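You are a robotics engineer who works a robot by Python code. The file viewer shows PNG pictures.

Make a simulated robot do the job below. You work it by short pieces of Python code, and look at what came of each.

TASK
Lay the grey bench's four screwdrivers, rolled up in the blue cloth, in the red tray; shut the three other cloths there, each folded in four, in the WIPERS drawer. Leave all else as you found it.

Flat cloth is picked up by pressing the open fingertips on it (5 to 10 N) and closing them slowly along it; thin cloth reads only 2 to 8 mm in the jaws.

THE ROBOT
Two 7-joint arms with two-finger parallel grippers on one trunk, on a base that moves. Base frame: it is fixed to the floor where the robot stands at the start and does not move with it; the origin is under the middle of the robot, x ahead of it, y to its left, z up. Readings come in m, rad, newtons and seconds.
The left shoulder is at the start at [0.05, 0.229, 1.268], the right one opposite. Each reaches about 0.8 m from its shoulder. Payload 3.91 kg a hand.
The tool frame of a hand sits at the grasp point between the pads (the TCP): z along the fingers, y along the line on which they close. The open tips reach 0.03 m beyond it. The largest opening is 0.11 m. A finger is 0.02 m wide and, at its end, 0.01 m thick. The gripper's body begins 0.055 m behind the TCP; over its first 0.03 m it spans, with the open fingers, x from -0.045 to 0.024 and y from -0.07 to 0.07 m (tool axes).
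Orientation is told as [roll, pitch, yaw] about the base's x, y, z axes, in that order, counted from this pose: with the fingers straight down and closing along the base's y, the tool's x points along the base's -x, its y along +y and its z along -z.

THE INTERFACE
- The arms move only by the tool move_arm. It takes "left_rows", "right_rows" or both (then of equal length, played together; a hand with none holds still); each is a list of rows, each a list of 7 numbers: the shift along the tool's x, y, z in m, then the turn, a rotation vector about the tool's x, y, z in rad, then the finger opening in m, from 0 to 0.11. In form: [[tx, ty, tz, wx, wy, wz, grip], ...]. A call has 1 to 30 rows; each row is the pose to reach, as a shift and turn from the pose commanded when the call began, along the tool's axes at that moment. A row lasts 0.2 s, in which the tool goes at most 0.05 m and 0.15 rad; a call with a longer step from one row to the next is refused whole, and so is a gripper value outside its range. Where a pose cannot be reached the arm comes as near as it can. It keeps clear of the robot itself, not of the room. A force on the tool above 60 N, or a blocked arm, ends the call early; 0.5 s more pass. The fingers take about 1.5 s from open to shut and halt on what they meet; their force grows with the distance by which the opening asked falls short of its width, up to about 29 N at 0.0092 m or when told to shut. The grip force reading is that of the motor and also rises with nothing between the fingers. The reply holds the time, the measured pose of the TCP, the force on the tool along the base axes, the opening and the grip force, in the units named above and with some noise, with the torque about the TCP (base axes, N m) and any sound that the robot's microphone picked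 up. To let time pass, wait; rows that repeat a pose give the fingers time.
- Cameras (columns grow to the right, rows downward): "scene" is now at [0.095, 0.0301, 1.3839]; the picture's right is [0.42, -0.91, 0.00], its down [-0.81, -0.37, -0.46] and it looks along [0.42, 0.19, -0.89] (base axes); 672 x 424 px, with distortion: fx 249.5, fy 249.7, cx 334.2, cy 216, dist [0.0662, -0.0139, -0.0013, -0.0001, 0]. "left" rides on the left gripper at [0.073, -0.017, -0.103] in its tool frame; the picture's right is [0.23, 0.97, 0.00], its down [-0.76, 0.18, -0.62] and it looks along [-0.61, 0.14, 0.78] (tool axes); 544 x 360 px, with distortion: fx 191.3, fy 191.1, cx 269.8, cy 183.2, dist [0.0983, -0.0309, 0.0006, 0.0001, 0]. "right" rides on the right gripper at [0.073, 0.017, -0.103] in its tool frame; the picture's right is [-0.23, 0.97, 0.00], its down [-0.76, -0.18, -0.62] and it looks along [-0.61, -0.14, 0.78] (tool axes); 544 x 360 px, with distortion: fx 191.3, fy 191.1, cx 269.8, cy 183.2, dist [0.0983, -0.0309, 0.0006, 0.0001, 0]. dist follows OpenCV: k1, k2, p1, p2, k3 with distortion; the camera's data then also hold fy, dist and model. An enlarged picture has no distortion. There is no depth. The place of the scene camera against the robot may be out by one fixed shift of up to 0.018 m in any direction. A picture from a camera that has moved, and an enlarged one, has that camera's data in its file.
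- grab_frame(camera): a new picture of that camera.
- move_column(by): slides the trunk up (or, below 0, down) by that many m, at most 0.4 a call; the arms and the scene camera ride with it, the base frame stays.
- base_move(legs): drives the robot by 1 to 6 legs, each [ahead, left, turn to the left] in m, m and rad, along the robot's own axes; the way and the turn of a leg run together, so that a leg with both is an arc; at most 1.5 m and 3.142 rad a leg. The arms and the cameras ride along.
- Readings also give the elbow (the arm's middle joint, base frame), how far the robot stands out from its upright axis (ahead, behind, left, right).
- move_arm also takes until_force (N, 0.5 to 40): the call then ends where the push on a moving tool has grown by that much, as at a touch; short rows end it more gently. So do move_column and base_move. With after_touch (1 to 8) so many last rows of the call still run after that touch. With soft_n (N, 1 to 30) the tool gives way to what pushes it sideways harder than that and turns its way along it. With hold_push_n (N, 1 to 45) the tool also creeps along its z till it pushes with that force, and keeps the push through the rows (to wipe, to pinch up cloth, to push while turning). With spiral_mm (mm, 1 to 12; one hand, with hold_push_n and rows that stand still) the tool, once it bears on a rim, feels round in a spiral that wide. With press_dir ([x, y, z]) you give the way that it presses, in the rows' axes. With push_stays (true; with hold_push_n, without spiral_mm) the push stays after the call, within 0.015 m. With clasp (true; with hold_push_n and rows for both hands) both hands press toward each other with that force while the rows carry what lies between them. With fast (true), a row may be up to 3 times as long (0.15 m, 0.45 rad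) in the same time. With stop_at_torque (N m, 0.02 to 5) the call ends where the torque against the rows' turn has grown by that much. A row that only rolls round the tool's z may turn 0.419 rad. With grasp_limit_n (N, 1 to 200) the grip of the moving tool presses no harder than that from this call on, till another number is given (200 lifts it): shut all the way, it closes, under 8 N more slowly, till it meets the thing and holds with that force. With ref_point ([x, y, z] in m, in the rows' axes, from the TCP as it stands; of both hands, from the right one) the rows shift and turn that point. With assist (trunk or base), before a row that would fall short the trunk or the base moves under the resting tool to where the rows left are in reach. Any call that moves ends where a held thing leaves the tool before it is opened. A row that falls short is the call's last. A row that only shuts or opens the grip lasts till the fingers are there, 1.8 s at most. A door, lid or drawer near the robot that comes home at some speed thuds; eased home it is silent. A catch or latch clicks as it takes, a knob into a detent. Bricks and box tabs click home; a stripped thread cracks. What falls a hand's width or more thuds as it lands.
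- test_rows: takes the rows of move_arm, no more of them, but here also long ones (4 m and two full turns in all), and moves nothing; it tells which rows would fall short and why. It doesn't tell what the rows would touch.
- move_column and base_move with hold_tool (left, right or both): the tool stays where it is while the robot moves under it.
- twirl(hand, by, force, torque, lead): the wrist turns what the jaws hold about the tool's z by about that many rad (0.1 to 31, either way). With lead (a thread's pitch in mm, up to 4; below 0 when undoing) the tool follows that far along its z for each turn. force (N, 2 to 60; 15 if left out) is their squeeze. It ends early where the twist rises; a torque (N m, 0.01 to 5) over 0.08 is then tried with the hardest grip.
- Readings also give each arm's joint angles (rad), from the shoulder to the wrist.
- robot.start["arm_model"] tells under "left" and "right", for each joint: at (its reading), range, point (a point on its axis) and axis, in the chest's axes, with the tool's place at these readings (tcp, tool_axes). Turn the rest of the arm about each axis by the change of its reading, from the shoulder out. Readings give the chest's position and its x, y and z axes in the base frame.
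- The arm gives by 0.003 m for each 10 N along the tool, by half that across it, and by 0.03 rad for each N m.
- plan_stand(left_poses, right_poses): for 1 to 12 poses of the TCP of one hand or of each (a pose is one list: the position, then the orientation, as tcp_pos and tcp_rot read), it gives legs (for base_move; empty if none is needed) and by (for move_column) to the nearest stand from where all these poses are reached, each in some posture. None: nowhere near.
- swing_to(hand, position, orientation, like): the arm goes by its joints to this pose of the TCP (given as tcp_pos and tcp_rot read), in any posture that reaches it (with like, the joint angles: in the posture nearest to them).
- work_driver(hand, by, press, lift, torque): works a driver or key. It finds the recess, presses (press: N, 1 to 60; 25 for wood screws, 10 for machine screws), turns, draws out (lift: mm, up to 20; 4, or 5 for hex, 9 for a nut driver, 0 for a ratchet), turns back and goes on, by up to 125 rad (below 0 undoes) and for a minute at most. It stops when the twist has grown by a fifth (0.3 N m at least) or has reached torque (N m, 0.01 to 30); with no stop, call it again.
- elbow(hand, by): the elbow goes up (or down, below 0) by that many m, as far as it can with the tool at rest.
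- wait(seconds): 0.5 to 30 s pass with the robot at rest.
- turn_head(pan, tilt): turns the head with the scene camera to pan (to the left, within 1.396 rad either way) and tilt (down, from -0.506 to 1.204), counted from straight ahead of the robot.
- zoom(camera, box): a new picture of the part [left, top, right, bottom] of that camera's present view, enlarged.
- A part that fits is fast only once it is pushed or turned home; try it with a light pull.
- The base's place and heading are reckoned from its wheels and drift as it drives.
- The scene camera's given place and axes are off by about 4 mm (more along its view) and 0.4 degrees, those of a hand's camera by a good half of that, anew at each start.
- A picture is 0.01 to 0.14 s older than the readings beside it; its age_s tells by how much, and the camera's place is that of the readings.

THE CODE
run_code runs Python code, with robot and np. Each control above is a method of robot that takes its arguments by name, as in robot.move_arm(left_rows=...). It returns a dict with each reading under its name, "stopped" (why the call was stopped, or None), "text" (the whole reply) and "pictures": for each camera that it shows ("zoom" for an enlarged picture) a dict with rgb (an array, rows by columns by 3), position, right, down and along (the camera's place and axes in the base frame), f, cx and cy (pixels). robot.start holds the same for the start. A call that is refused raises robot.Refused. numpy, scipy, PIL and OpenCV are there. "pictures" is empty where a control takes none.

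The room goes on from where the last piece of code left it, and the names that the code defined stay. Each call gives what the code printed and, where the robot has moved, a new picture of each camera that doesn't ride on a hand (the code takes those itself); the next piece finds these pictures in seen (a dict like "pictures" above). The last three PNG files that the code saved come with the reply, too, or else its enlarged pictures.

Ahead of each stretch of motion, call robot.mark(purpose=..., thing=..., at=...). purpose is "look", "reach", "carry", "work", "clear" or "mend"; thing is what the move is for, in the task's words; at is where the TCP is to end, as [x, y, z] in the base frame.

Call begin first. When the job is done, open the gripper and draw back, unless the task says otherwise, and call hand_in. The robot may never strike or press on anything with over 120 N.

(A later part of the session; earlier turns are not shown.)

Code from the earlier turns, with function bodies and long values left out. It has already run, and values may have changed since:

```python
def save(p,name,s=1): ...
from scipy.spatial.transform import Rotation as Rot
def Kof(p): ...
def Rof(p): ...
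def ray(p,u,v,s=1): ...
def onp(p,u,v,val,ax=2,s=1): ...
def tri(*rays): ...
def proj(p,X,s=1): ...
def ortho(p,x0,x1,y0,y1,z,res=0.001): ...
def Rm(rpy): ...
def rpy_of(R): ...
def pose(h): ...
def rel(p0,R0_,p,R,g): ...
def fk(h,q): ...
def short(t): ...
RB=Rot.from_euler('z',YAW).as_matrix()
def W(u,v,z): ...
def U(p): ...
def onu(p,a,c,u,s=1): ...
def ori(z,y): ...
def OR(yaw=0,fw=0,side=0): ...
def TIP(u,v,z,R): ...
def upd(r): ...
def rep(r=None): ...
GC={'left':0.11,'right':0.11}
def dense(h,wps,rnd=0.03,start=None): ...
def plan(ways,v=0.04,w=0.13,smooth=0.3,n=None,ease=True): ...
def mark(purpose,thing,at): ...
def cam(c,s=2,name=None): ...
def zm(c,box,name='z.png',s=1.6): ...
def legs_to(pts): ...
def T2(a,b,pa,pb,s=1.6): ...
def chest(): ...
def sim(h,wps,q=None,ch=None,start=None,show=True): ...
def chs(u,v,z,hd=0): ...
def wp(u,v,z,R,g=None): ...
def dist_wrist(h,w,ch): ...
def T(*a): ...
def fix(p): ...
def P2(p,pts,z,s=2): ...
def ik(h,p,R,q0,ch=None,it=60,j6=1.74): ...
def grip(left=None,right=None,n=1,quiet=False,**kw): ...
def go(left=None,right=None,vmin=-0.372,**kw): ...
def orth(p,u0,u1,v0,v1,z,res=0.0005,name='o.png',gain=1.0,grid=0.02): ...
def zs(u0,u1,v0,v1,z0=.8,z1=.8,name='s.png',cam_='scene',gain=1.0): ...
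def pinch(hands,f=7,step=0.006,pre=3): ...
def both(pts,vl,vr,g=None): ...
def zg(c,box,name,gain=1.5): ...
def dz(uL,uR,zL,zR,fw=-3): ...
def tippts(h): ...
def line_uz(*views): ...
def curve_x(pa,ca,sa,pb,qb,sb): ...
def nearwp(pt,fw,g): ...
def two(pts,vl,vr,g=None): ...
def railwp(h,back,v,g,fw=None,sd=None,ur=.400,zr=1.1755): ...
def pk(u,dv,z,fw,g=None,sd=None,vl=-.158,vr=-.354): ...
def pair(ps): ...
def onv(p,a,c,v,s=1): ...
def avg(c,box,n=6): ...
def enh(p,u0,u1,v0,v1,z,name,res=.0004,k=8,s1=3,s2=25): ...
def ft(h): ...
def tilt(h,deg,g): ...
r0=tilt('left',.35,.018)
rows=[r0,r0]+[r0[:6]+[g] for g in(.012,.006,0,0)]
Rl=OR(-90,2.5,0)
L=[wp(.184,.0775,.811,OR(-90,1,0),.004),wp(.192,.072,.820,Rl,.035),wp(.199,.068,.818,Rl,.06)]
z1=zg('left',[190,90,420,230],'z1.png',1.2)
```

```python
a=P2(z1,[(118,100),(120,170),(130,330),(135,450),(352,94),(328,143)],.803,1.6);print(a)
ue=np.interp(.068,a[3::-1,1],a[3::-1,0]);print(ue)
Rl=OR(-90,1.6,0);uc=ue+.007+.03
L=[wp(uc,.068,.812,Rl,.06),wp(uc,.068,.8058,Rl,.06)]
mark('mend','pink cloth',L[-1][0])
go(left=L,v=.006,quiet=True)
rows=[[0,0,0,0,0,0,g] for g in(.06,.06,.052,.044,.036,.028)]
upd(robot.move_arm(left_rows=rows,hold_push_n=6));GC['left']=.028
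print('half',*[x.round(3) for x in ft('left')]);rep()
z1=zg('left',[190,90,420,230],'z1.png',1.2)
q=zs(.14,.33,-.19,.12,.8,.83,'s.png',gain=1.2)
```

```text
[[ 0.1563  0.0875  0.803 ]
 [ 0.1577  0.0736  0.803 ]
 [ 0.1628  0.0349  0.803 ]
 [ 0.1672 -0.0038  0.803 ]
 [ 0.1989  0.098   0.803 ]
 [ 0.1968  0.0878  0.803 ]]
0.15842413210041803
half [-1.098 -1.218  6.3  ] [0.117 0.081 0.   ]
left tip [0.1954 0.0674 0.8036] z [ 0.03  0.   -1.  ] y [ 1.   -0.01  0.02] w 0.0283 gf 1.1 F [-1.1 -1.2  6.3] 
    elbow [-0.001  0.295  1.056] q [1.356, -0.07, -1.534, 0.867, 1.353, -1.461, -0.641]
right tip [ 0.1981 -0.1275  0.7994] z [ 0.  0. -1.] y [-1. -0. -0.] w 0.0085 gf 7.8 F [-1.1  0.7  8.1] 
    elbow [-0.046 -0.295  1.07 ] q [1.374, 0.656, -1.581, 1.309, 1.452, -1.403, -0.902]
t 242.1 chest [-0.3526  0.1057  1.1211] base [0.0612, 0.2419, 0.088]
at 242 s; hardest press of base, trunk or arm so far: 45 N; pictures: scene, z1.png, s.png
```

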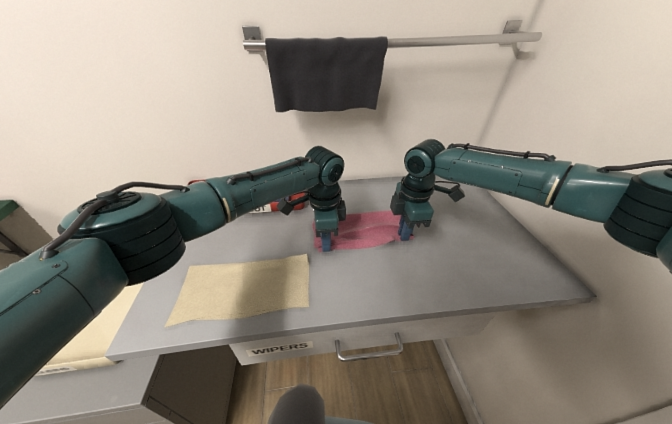

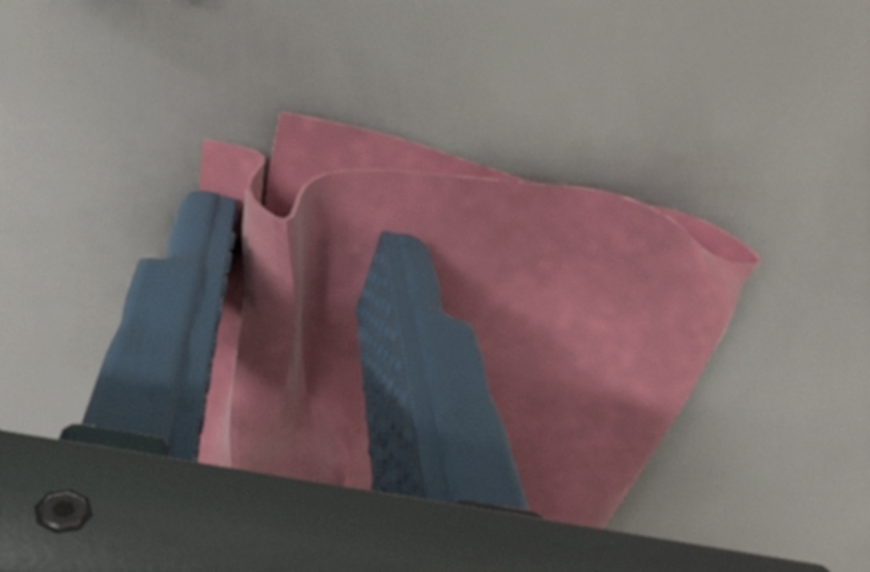

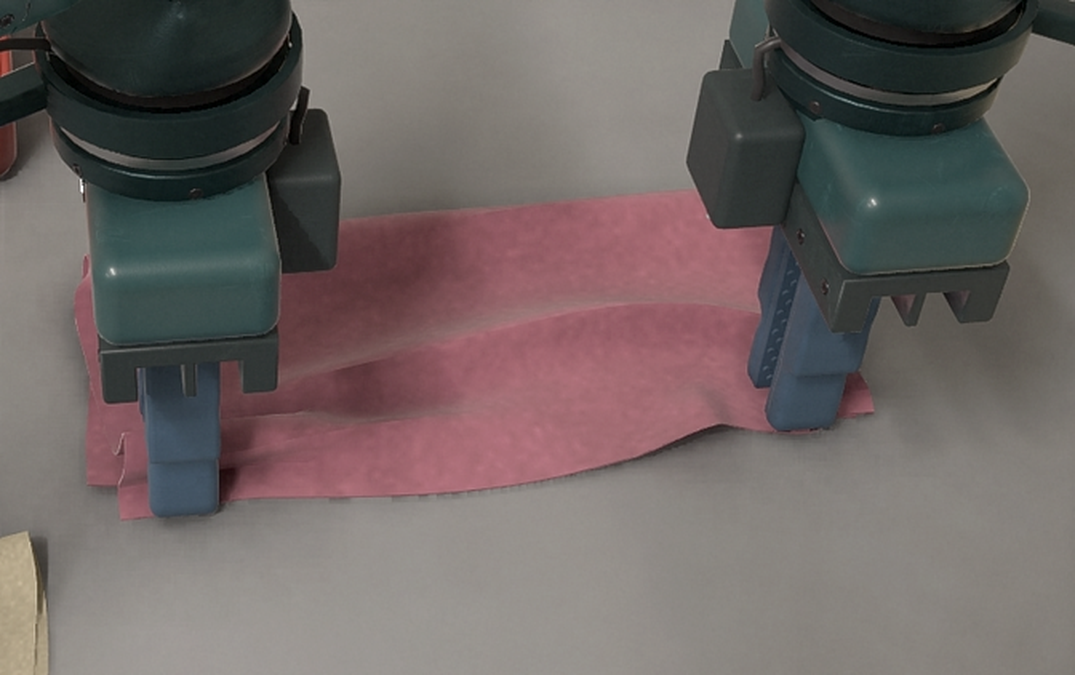

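```python
p,R=pose('left');t=U(p+R[:,2]*.03);print(t)
N=t-np.array([.0142,0,.0004])
def nw(g,ph):
    s,c=np.sin(np.radians(ph)),np.cos(np.radians(ph))
    return wp(N[0]+g/2*c,N[1],N[2]+(g/2+.006)*s+.0003,OR(-90,ph,0),g)
L=[nw(.028,6),nw(.018,8),nw(.008,10),nw(.003,10)]
mark('mend','pink cloth',L[-1][0])
go(left=L,v=.003,w=.04,smooth=.1,quiet=True)
grip(left=0,n=2)
z1=zg('left',[190,90,420,230],'z1.png',1.2)
```

```text
[0.1954 0.0674 0.8036]
stopped: None ['left_mean force: [0.04, -0.45, 6.16]', 'right_mean force: [-1.26, 0.51, 8.05]', "left joints allow a turn about the tool's z of: [2.618, -4.014]", 'hardest press of base, trunk or arm so far: 45 N', 'stops so far: 1']
left tip [0.1832 0.067  0.8055] z [ 0.18  0.   -0.98] y [0.98 0.   0.18] w 0.0076 gf 25.8 F [-0.5 -0.2  6.4] 
    elbow [0.001 0.329 1.055] q [1.356, 0.04, -1.581, 1.173, 1.211, -1.396, -0.405]
right tip [ 0.1981 -0.1274  0.7994] z [ 0.  0. -1.] y [-1. -0. -0.] w 0.0085 gf 8.4 F [-1.2  0.6  8.1] 
    elbow [-0.046 -0.295  1.07 ] q [1.374, 0.656, -1.581, 1.309, 1.452, -1.403, -0.902]
t 244.7 chest [-0.3526  0.1057  1.121 ] base [0.0611, 0.2419, 0.088]
at 245 s; hardest press of base, trunk or arm so far: 45 N; pictures: scene, z1.png
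```

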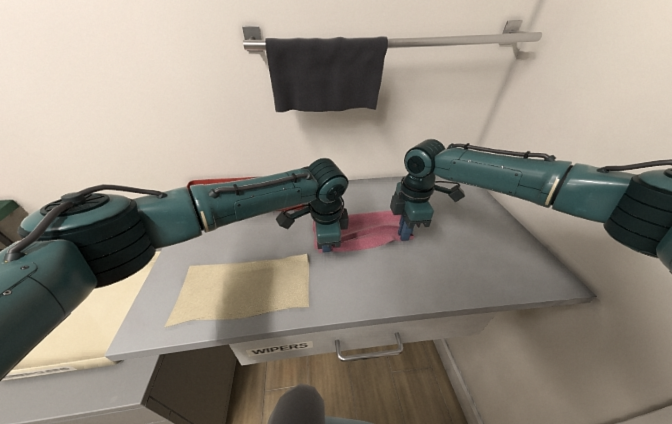

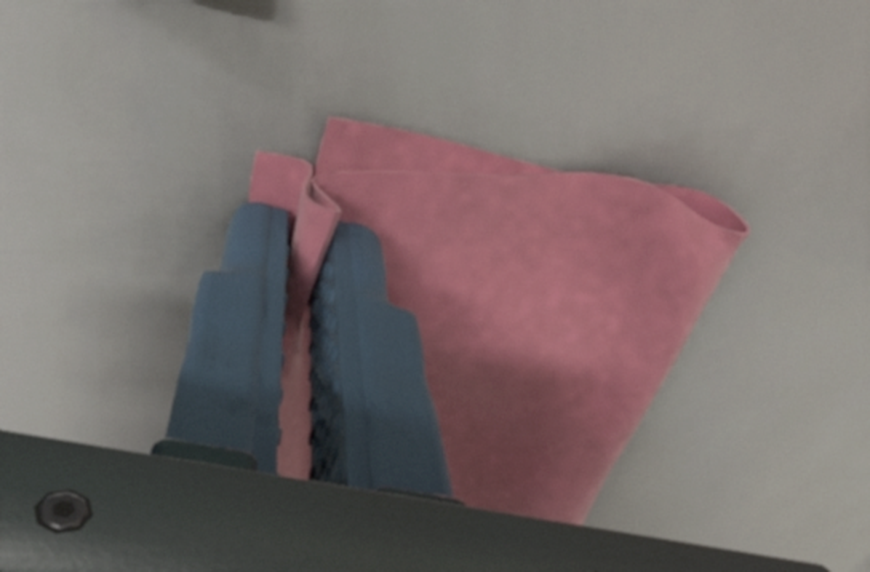

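```python
L=[wp(.188,.067,.83,OR(-90,10,0)),wp(.215,.067,.885,OR(-90,12,0))]
R=[wp(.200,-.1275,.827,OR(90,3,0)),wp(.218,-.1275,.882,OR(90,10,0))]
mark('mend','pink cloth',R[-1][0])
go(left=L,right=R,v=.02)
cam('left');cam('right')
q=zs(.14,.33,-.19,.12,.8,.9,'s.png',gain=1.2)
```

```text
stopped: stopped in row 4 (right hand): the held thing left the tool; the commanded pose is now the measured one ["left joints allow a turn about the tool's z of: [2.443, -4.014]", "right joints allow a turn about the tool's z of: [3.84, -2.094]", 'hardest press of base, trunk or arm so far: 45 N', 'stops so far: 1', 'stopped in row 4 (right hand): the held thing left the tool; the commanded pose is now the measured one']
left tip [0.2024 0.067  0.8543] z [ 0.18  0.   -0.98] y [0.98 0.   0.18] w 0.007 gf 24.4 F [-0.1 -1.1 -0.3] 
    elbow [0.005 0.323 1.079] q [1.431, 0.019, -1.518, 1.112, 1.264, -1.471, -0.475]
right tip [ 0.2101 -0.1289  0.8514] z [ 0.11 -0.   -0.99] y [-0.99 -0.   -0.11] w 0.0 gf 19.5 F [ 0.   0.2 -0.4] 
    elbow [-0.053 -0.31   1.091] q [1.447, 0.716, -1.539, 1.426, 1.41, -1.426, -0.848]
t 245.9 chest [-0.3513  0.1052  1.121 ] base [0.0612, 0.2419, 0.088]
at 246 s; hardest press of base, trunk or arm so far: 45 N; pictures: scene, left.png, right.png, s.png
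```

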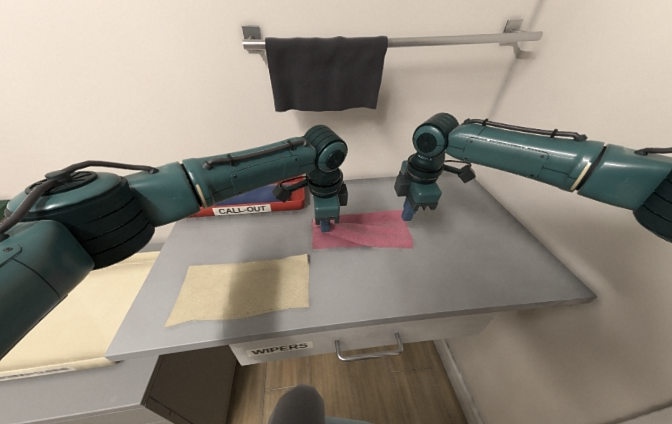

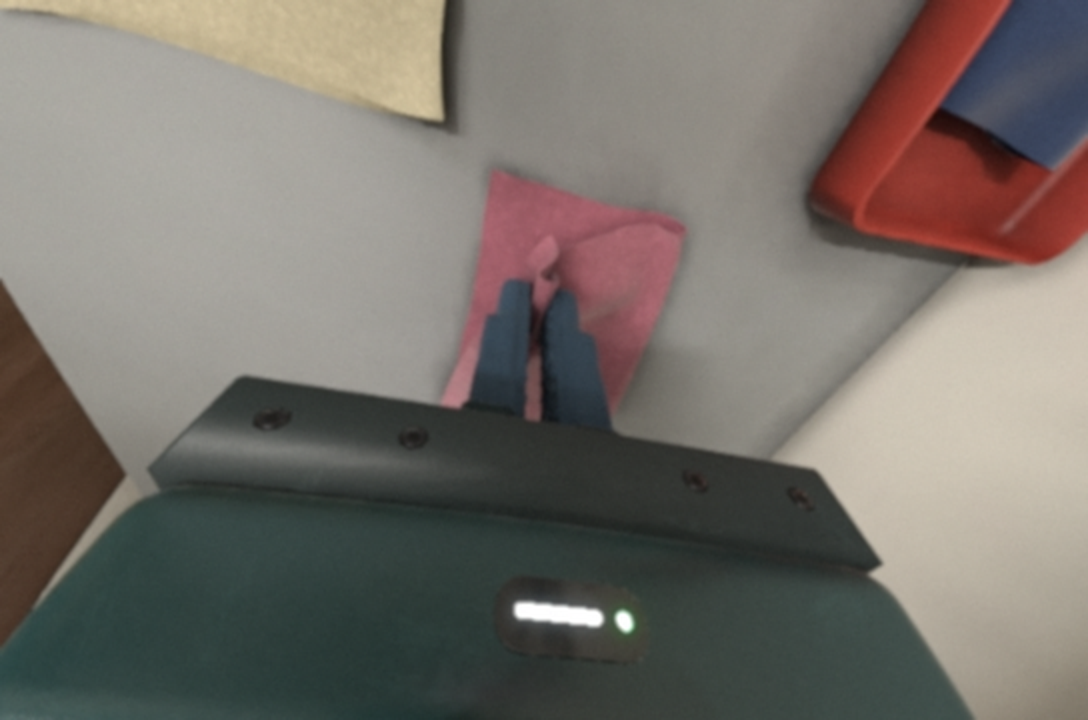

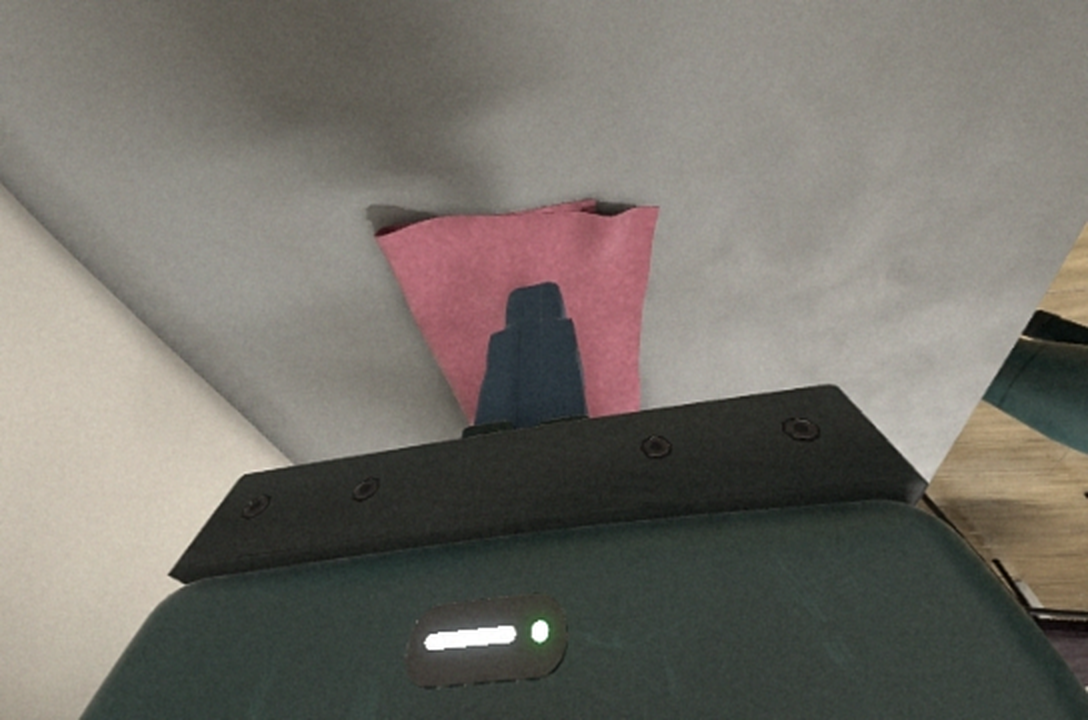

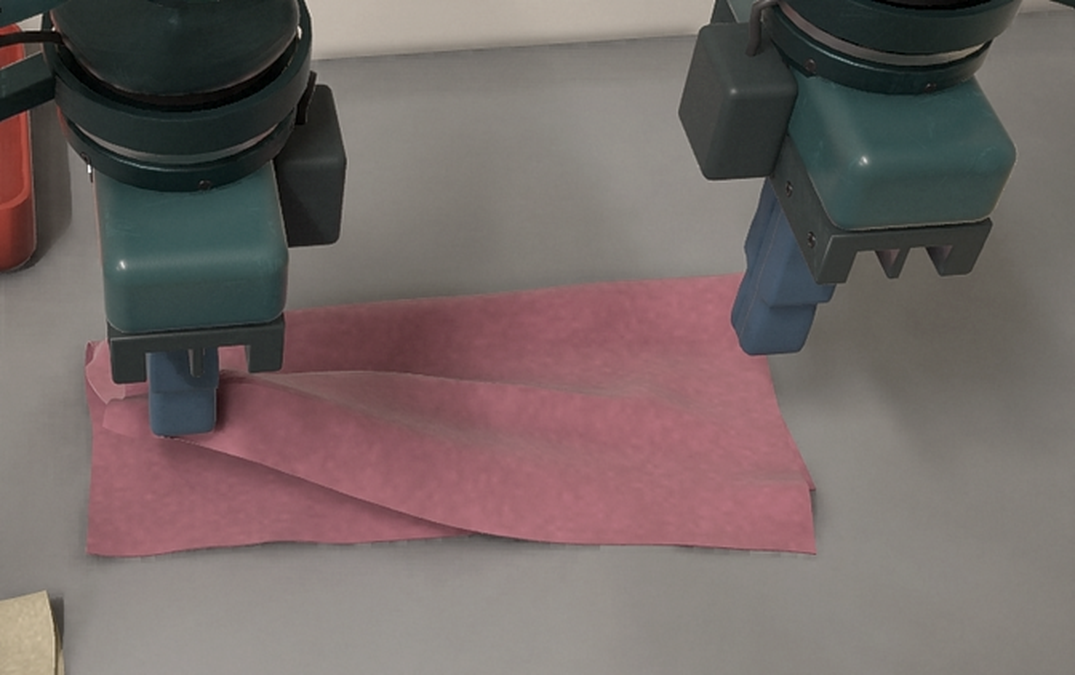

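```python
pr=robot.grab_frame(camera='right')['pictures']['right']
b=P2(pr,[(658,207),(650,270),(642,340),(638,405),(595,199),(376,236)],.80);print(b)
print(P2(q,[(815,553),(815,490),(88,553),(470,535)],.802,1.6))
print('free',*[x.round(3) for x in ft('right')])
```

```text
[[ 0.1606 -0.1386  0.8   ]
 [ 0.1651 -0.1095  0.8   ]
 [ 0.1712 -0.0675  0.8   ]
 [ 0.177  -0.0158  0.8   ]
 [ 0.187  -0.1476  0.8   ]
 [ 0.2962 -0.1506  0.8   ]]
[[ 0.1551 -0.1383  0.802 ]
 [ 0.1828 -0.1483  0.802 ]
 [ 0.1827  0.1026  0.802 ]
 [ 0.176  -0.0256  0.802 ]]
free [ 0.016  0.199 -0.4  ] [-0.03   0.002  0.   ]
at 246 s; hardest press of base, trunk or arm so far: 45 N; pictures: none, as the robot has not moved
```

```python
Rr=OR(90,.6,0);uc=.1638+.0058+.03
R=[wp(uc,-.121,.83,Rr,.06),wp(uc,-.119,.812,Rr,.06),wp(uc,-.119,.8025,Rr,.06)]
mark('mend','pink cloth',R[-1][0])
go(right=R,v=[.007,.015,.008],quiet=True)
z1=zg('right',[150,90,380,230],'z0.png',1.2)
rows=[[0,0,0,0,0,0,g] for g in(.06,.06,.052,.044,.036)]
upd(robot.move_arm(right_rows=rows,hold_push_n=6));GC['right']=.036
print('half',*[x.round(3) for x in ft('right')]);rep()
z1=zg('right',[150,90,380,230],'z1.png',1.2)
q=zs(.14,.33,-.19,.12,.8,.83,'s.png',gain=1.2)
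```

```text
half [-0.837 -0.436  7.5  ] [-0.043  0.214  0.02 ]
left tip [0.2021 0.0672 0.855 ] z [ 0.18  0.   -0.98] y [0.98 0.   0.18] w 0.007 gf 23.5 F [-0.1 -1.3 -0.4] 
    elbow [0.005 0.323 1.079] q [1.431, 0.019, -1.518, 1.112, 1.262, -1.47, -0.473]
right tip [ 0.1992 -0.1186  0.7989] z [ 0.01 -0.   -1.  ] y [-1.   -0.   -0.01] w 0.0362 gf 0.2 F [-0.8 -0.4  7.5] 
    elbow [-0.044 -0.29   1.066] q [1.358, 0.639, -1.553, 1.312, 1.424, -1.417, -0.883]
t 249.8 chest [-0.3516  0.1056  1.1211] base [0.0612, 0.2419, 0.088]
at 250 s; hardest press of base, trunk or arm so far: 45 N; pictures: scene, z0.png, z1.png, s.png
```

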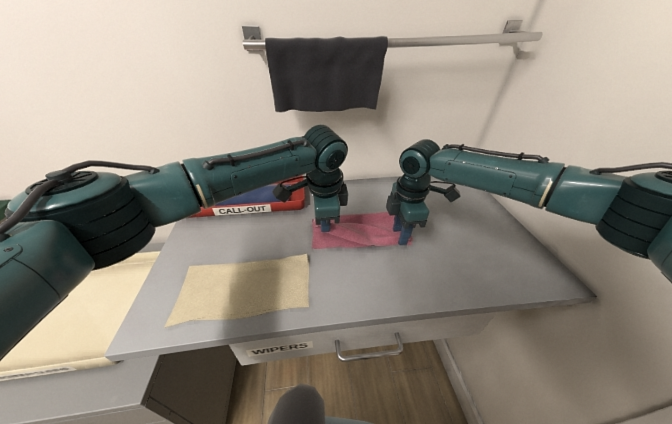

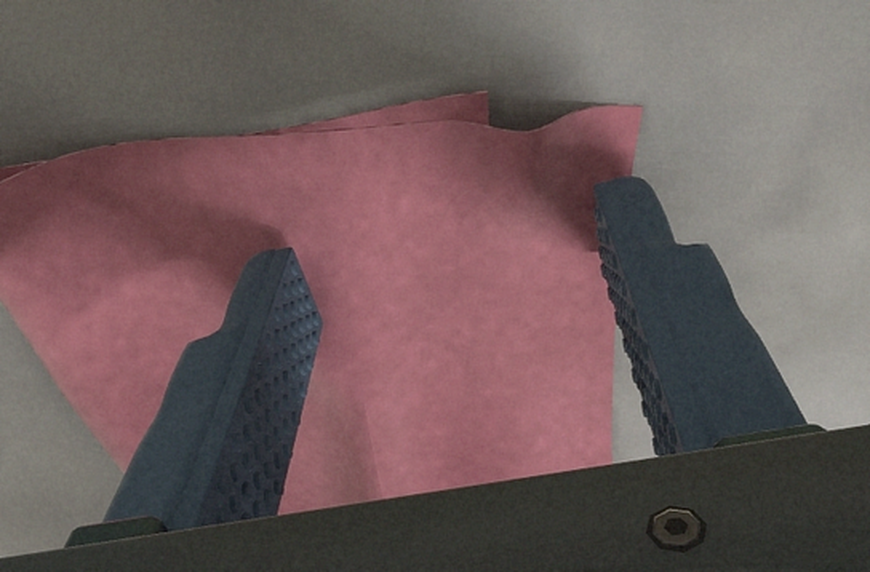

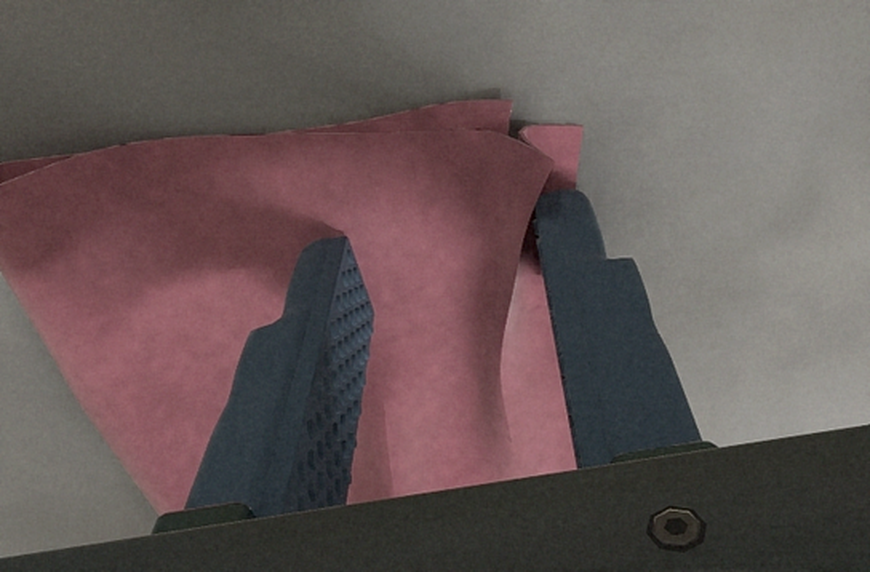

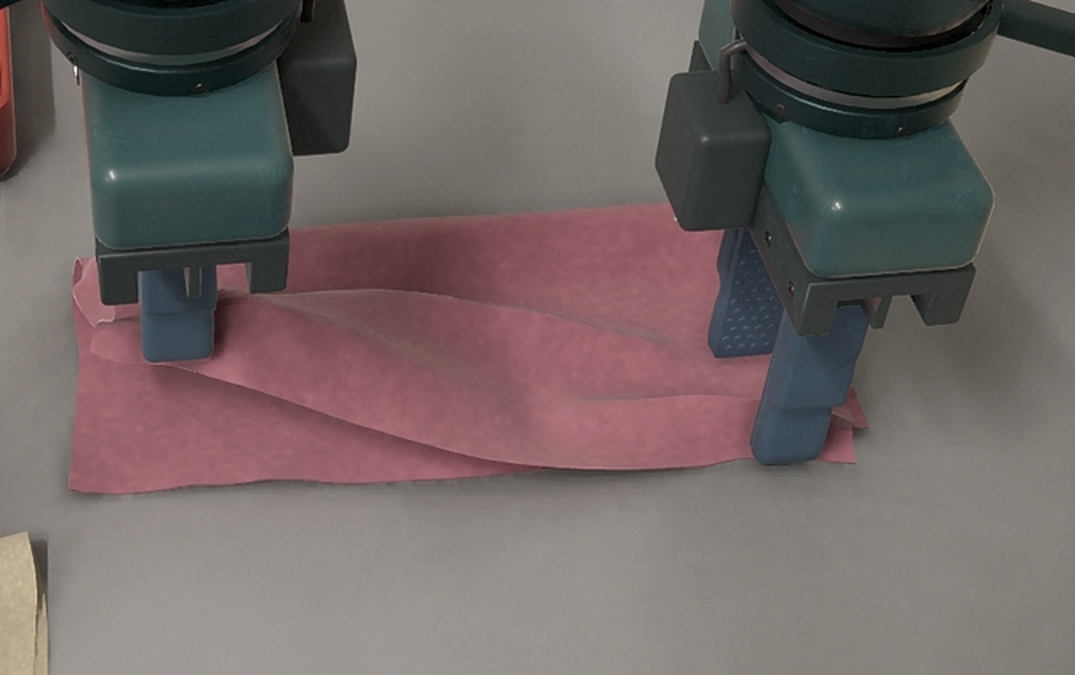

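```python
p,R=pose('right');t=U(p+R[:,2]*.03);print(t)
N=t-np.array([.0181,0,.0002])
def nw(g,ph,du=0):
    s,c=np.sin(np.radians(ph)),np.cos(np.radians(ph))
    return wp(N[0]+g/2*c+du,N[1],N[2]+(g/2+.006)*s+.0003,OR(90,ph,0),g)
R=[nw(.033,3,.002),nw(.020,4.5,.003),nw(.008,7,.003),nw(.003,7,.003)]
mark('mend','pink cloth',R[-1][0])
go(right=R,v=.003,w=.04,smooth=.1,quiet=True)
grip(right=0,n=2)
z1=zg('right',[170,90,350,210],'z1.png',1.3)
```

```text
[ 0.1992 -0.1186  0.7989]
stopped: None ['left_mean force: [-0.01, -1.06, -0.49]', 'right_mean force: [1.27, 0.07, 5.26]', "right joints allow a turn about the tool's z of: [3.84, -2.269]", 'hardest press of base, trunk or arm so far: 45 N', 'stops so far: 1']
left tip [0.2024 0.0672 0.8547] z [ 0.18  0.   -0.98] y [0.98 0.   0.18] w 0.007 gf 24.2 F [-0.1 -1.1 -0.4] 
    elbow [0.005 0.323 1.079] q [1.431, 0.019, -1.518, 1.112, 1.262, -1.47, -0.473]
right tip [ 0.1864 -0.1187  0.8001] z [ 0.13  0.   -0.99] y [-0.99  0.01 -0.13] w 0.002 gf 28.8 F [ 1.2 -0.2  5.4] 
    elbow [-0.063 -0.317  1.066] q [1.34, 0.744, -1.557, 1.524, 1.312, -1.33, -0.75]
t 252.8 chest [-0.3513  0.1056  1.121 ] base [0.0612, 0.2419, 0.088]
at 253 s; hardest press of base, trunk or arm so far: 45 N; pictures: scene, z1.png
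```

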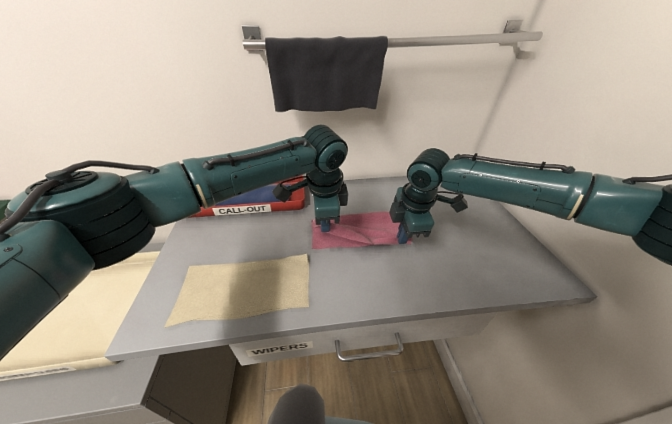

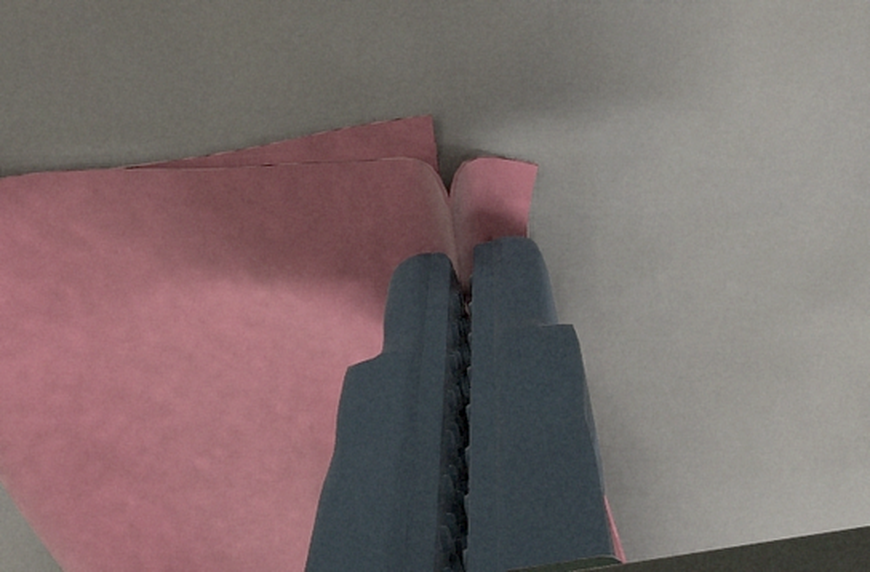

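```python
vl,vr=.072,-.126
L=[wp(.205,.068,.86,OR(-90,11,0)),wp(.245,vl,.925,OR(-90,15,0)),wp(.285,vl,.99,OR(-90,20,0)),wp(.295,vl,1.042,OR(-90,22,0))]
R=[wp(.200,-.121,.85,OR(90,10,0)),wp(.245,vr,.922,OR(90,15,0)),wp(.285,vr,.99,OR(90,20,0)),wp(.295,vr,1.042,OR(90,22,0))]
for fw in(0,10,20):
    sim('right',R+[wp(.085,vr,.808,OR(90,fw))],show=True) if fw==10 else print(fw,sim('right',R+[wp(.085,vr,.808,OR(90,fw))],show=False)[1])
mark('mend','pink cloth',R[-1][0])
go(left=L,right=R,v=[.018,.028,.028,.025])
cam('left');cam('right')
q=zs(.1,.35,-.19,.12,.8,1.08,'s.png',gain=1.2)
```

```text
0 -0.35736208916553047
right err 0.0000 (max 0.0000) elbow [-0.062 -0.32   1.086] minv -0.320 q [ 1.42  0.76 -1.52  1.54  1.34 -1.39 -0.76]
right err 0.0001 (max 0.0001) elbow [-0.05  -0.308  1.114] minv -0.320 q [ 1.53  0.71 -1.47  1.42  1.36 -1.44 -0.85]
right err 0.0001 (max 0.0001) elbow [-0.037 -0.288  1.142] minv -0.320 q [ 1.64  0.63 -1.43  1.27  1.36 -1.48 -0.93]
right err 0.0001 (max 0.0001) elbow [-0.034 -0.278  1.164] minv -0.320 q [ 1.72  0.59 -1.41  1.19  1.38 -1.53 -0.98]
right err 0.0000 (max 0.0000) elbow [-0.119 -0.372  1.074] minv -0.372 q [ 1.32  1.   -1.59  2.01  1.19 -1.33 -0.5 ]
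20 -0.38249969376123716
stopped: None ["left joints allow a turn about the tool's z of: [2.094, -3.84]", "right joints allow a turn about the tool's z of: [4.014, -1.92]", 'hardest press of base, trunk or arm so far: 45 N', 'stops so far: 1']
left tip [0.2956 0.0721 1.0416] z [ 0.37 -0.   -0.93] y [ 0.93 -0.    0.37] w 0.0068 gf 23.9 F [-0.5 -1.  -0.9] 
    elbow [-0.004  0.268  1.176] q [1.74, -0.159, -1.372, 0.634, 1.262, -1.534, -0.801]
right tip [ 0.2964 -0.1263  1.0377] z [ 0.37  0.01 -0.93] y [-0.93 -0.   -0.37] w 0.002 gf 29.0 F [-0.2  0.2 -0.5] 
    elbow [-0.033 -0.277  1.16 ] q [1.7, 0.586, -1.384, 1.18, 1.368, -1.534, -0.991]
t 255.7 chest [-0.3509  0.1055  1.1214] base [0.0612, 0.2419, 0.088]
at 257 s; hardest press of base, trunk or arm so far: 45 N; pictures: scene, left.png, right.png, s.png
```

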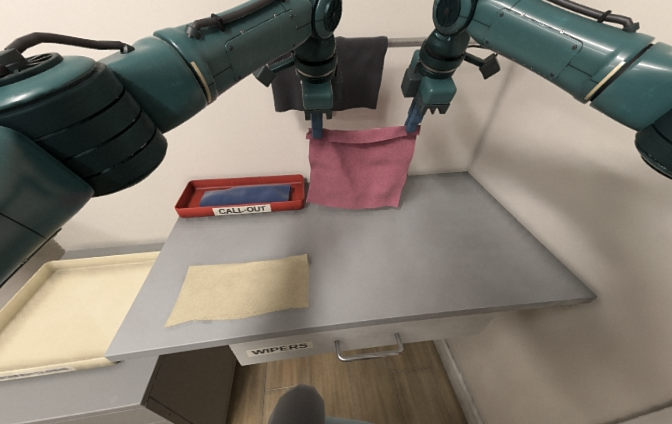

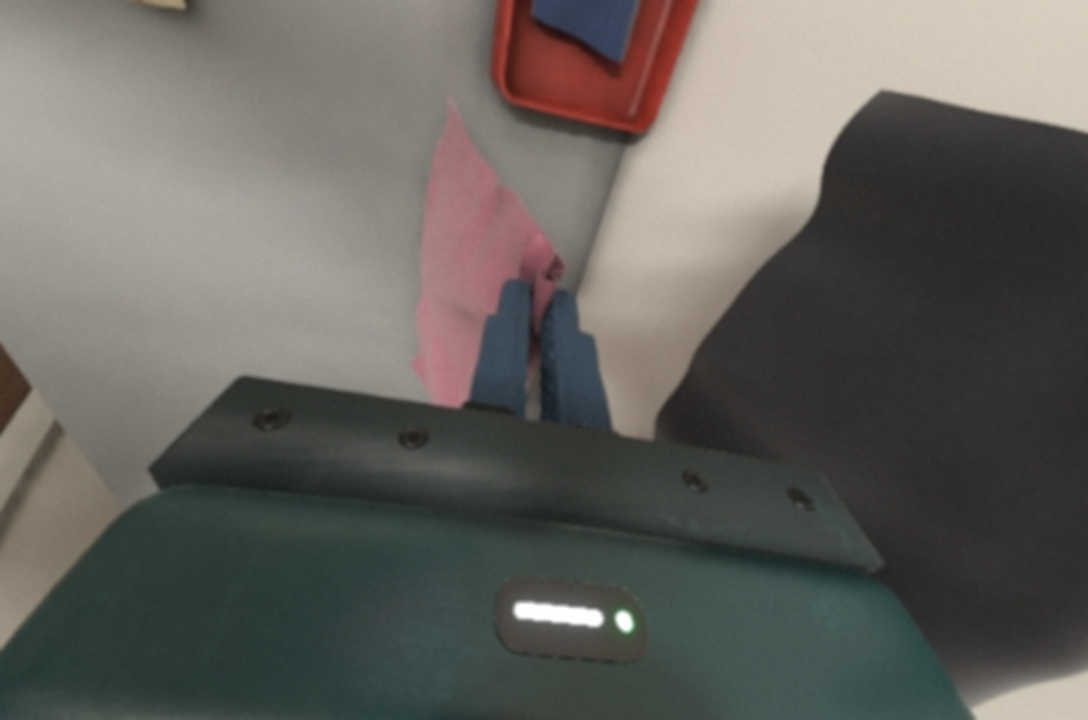

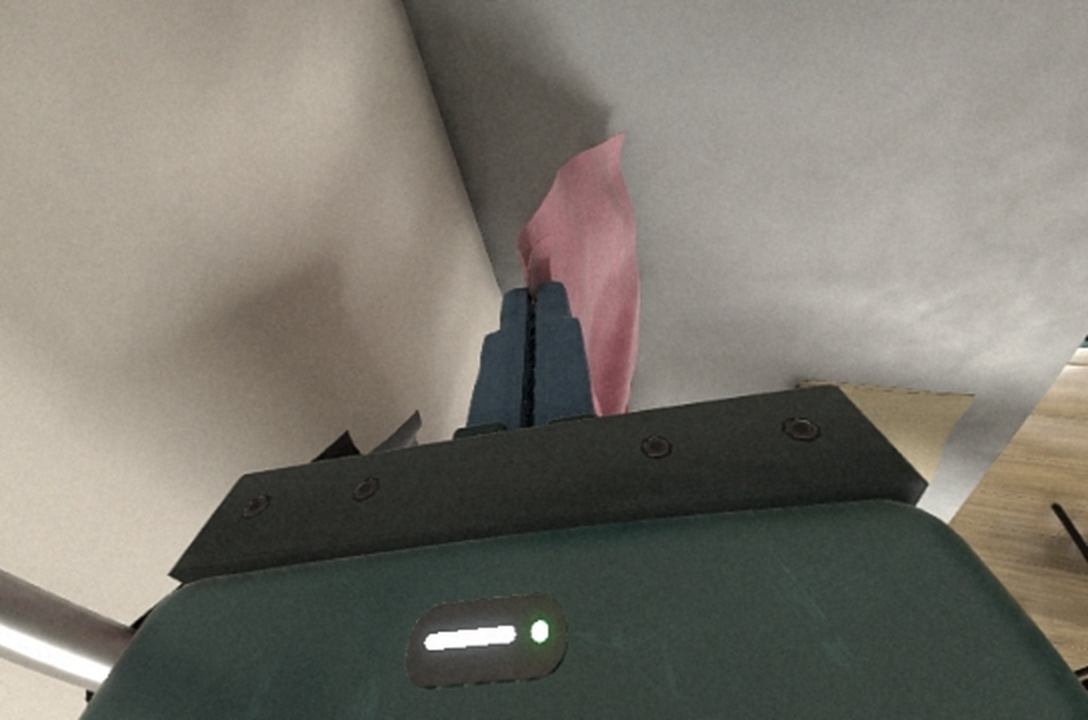

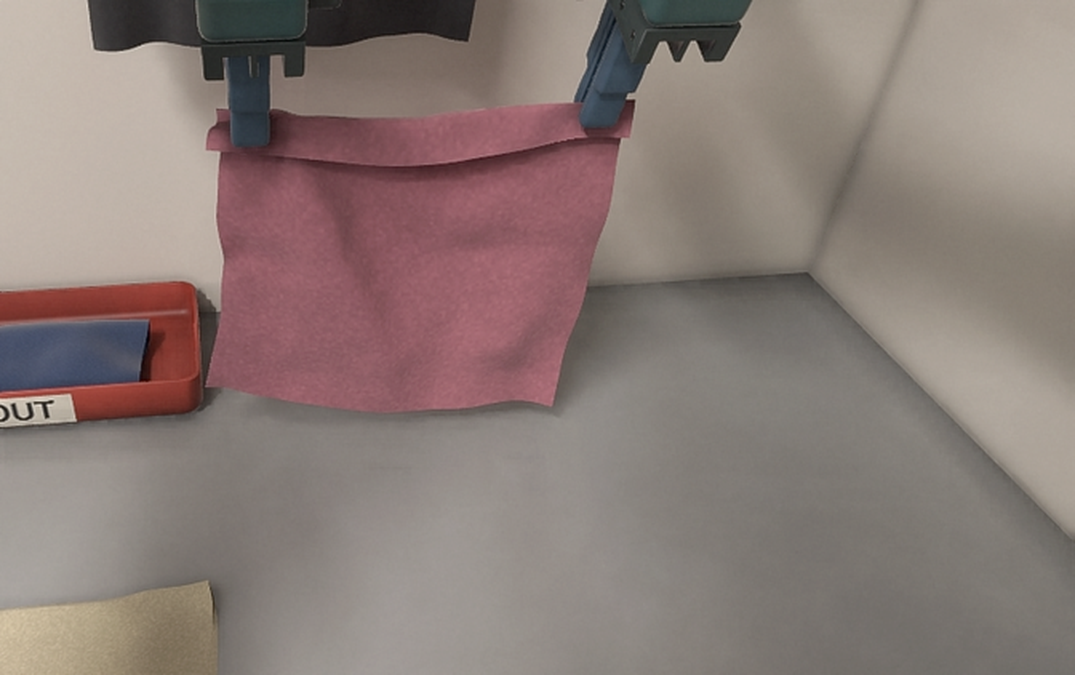

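```python
vl,vr=.073,-.127
pts=[(.262,1.027,20),(.225,1.004,17),(.148,.924,8),(.088,.838,0),(.082,.822,0),(.082,.806,0)]
L=[wp(u,vl,z+.002,OR(-90,fw+(.8 if fw==0 else 0))) for u,z,fw in pts];R=[wp(u,vr,z-.001,OR(90,fw)) for u,z,fw in pts]
mark('mend','pink cloth',R[-1][0])
go(left=L,right=R,v=[.02,.022,.025,.022,.012,.008],smooth=.25)
z1=zg('left',[170,70,400,220],'z1.png',1.2);z2=zg('right',[150,70,380,220],'z2.png',1.3)
q=zs(.02,.33,-.19,.12,.8,.83,'s.png',gain=1.2)
```

```text
stopped: None ["left joints allow a turn about the tool's z of: [2.793, -3.491]", "right joints allow a turn about the tool's z of: [3.665, -2.269]", 'hardest press of base, trunk or arm so far: 45 N', 'stops so far: 1']
left tip [0.0815 0.072  0.8083] z [ 0.01 -0.   -1.  ] y [1.   0.01 0.01] w 0.0072 gf 24.8 F [-0.4 -0.9  0.8] 
    elbow [-0.003  0.361  1.042] q [1.311, 0.143, -1.545, 1.506, 1.306, -1.539, -0.208]
right tip [ 0.082  -0.1276  0.8042] z [-0.  0. -1.] y [-1.  0.  0.] w 0.002 gf 28.8 F [0.1 0.5 0.5] 
    elbow [-0.103 -0.359  1.074] q [1.337, 0.932, -1.587, 1.873, 1.377, -1.419, -0.604]
t 261.5 chest [-0.3513  0.1054  1.1206] base [0.0612, 0.2419, 0.088]
at 262 s; hardest press of base, trunk or arm so far: 45 N; pictures: scene, z1.png, z2.png, s.png
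```

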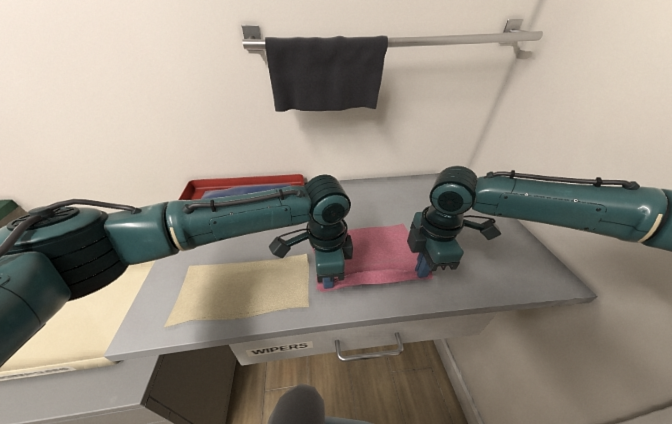

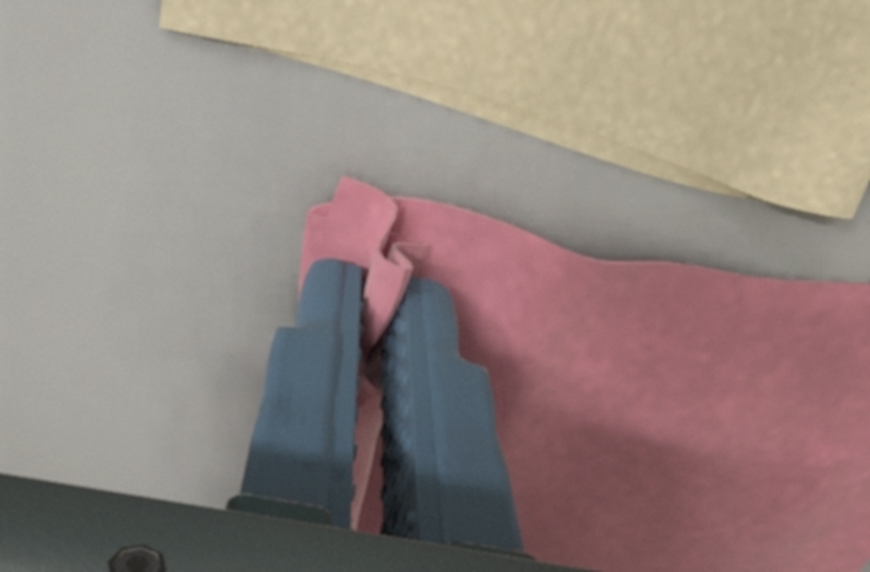

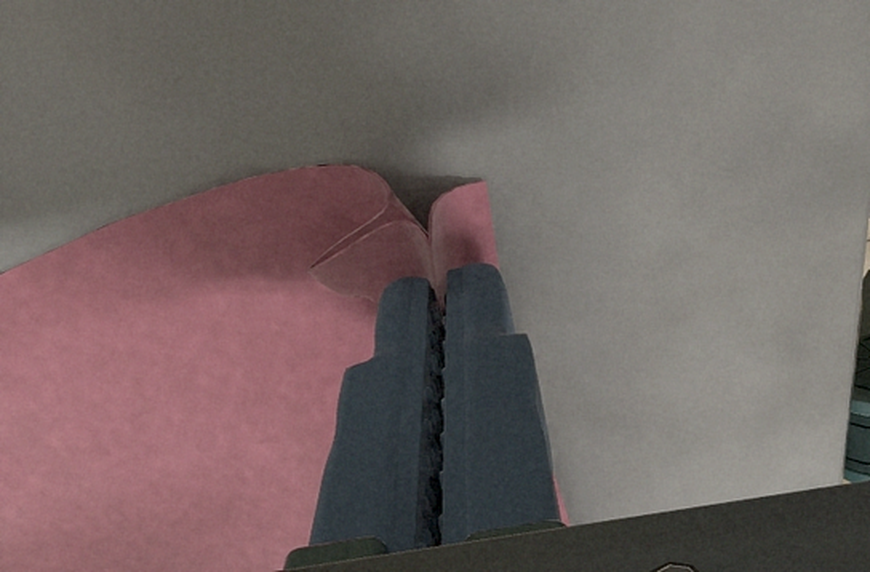

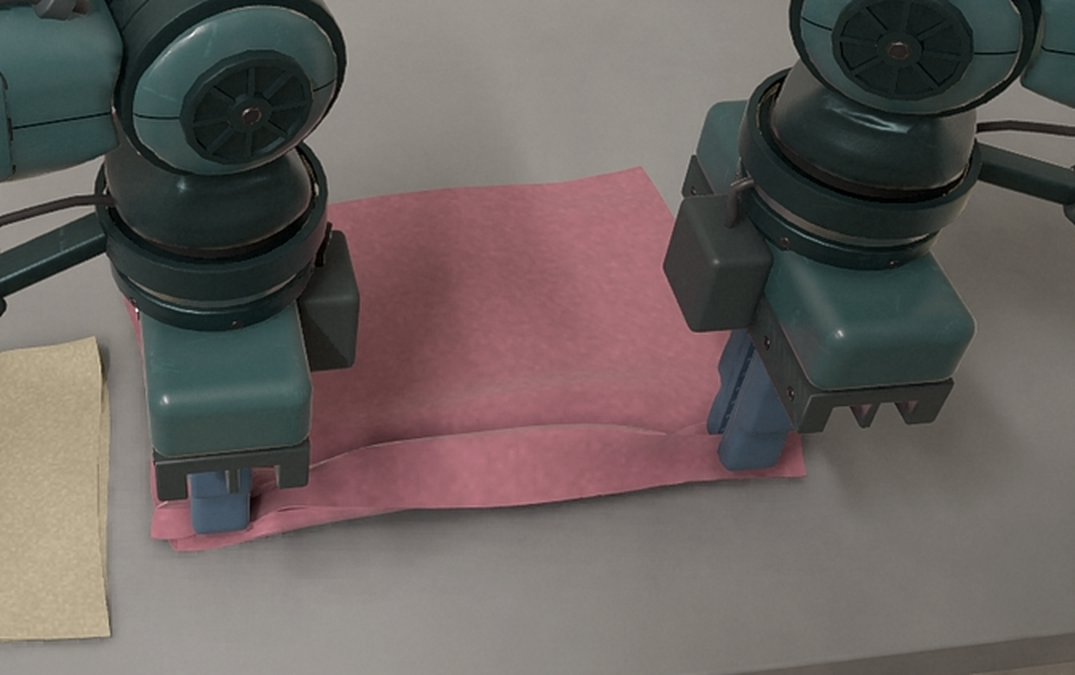

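```python
L=[wp(.074,vl,.8125,OR(-90,-1)),wp(.060,vl,.8115,OR(-90,-2))];R=[wp(.075,vr,.8075,OR(90,-1)),wp(.066,vr,.8065,OR(90,-2))]
mark('mend','pink cloth',R[-1][0])
go(left=L,right=R,v=.008)
z1=zg('left',[170,70,400,220],'z1.png',1.2);z2=zg('right',[150,70,380,220],'z2.png',1.3)
q=zs(.0,.31,-.19,.12,.8,.83,'s.png',gain=1.2)
```

```text
stopped: None ["left joints allow a turn about the tool's z of: [2.793, -3.316]", "right joints allow a turn about the tool's z of: [3.665, -2.443]", 'hardest press of base, trunk or arm so far: 45 N', 'stops so far: 1']
left tip [0.0602 0.0736 0.8123] z [-0.03  0.   -1.  ] y [ 1.   -0.   -0.03] w 0.007 gf 24.4 F [ 0.4 -1.2  0. ] 
    elbow [-0.004  0.364  1.04 ] q [1.304, 0.155, -1.534, 1.56, 1.339, -1.573, -0.176]
right tip [ 0.0658 -0.1266  0.8072] z [-0.03 -0.   -1.  ] y [-1.   -0.    0.03] w 0.002 gf 29.1 F [0.2 0.6 0.6] 
    elbow [-0.107 -0.363  1.074] q [1.335, 0.948, -1.585, 1.915, 1.395, -1.445, -0.588]
t 262.6 chest [-0.3512  0.1054  1.1206] base [0.0612, 0.2419, 0.088]
at 263 s; hardest press of base, trunk or arm so far: 45 N; pictures: scene, z1.png, z2.png, s.png
```

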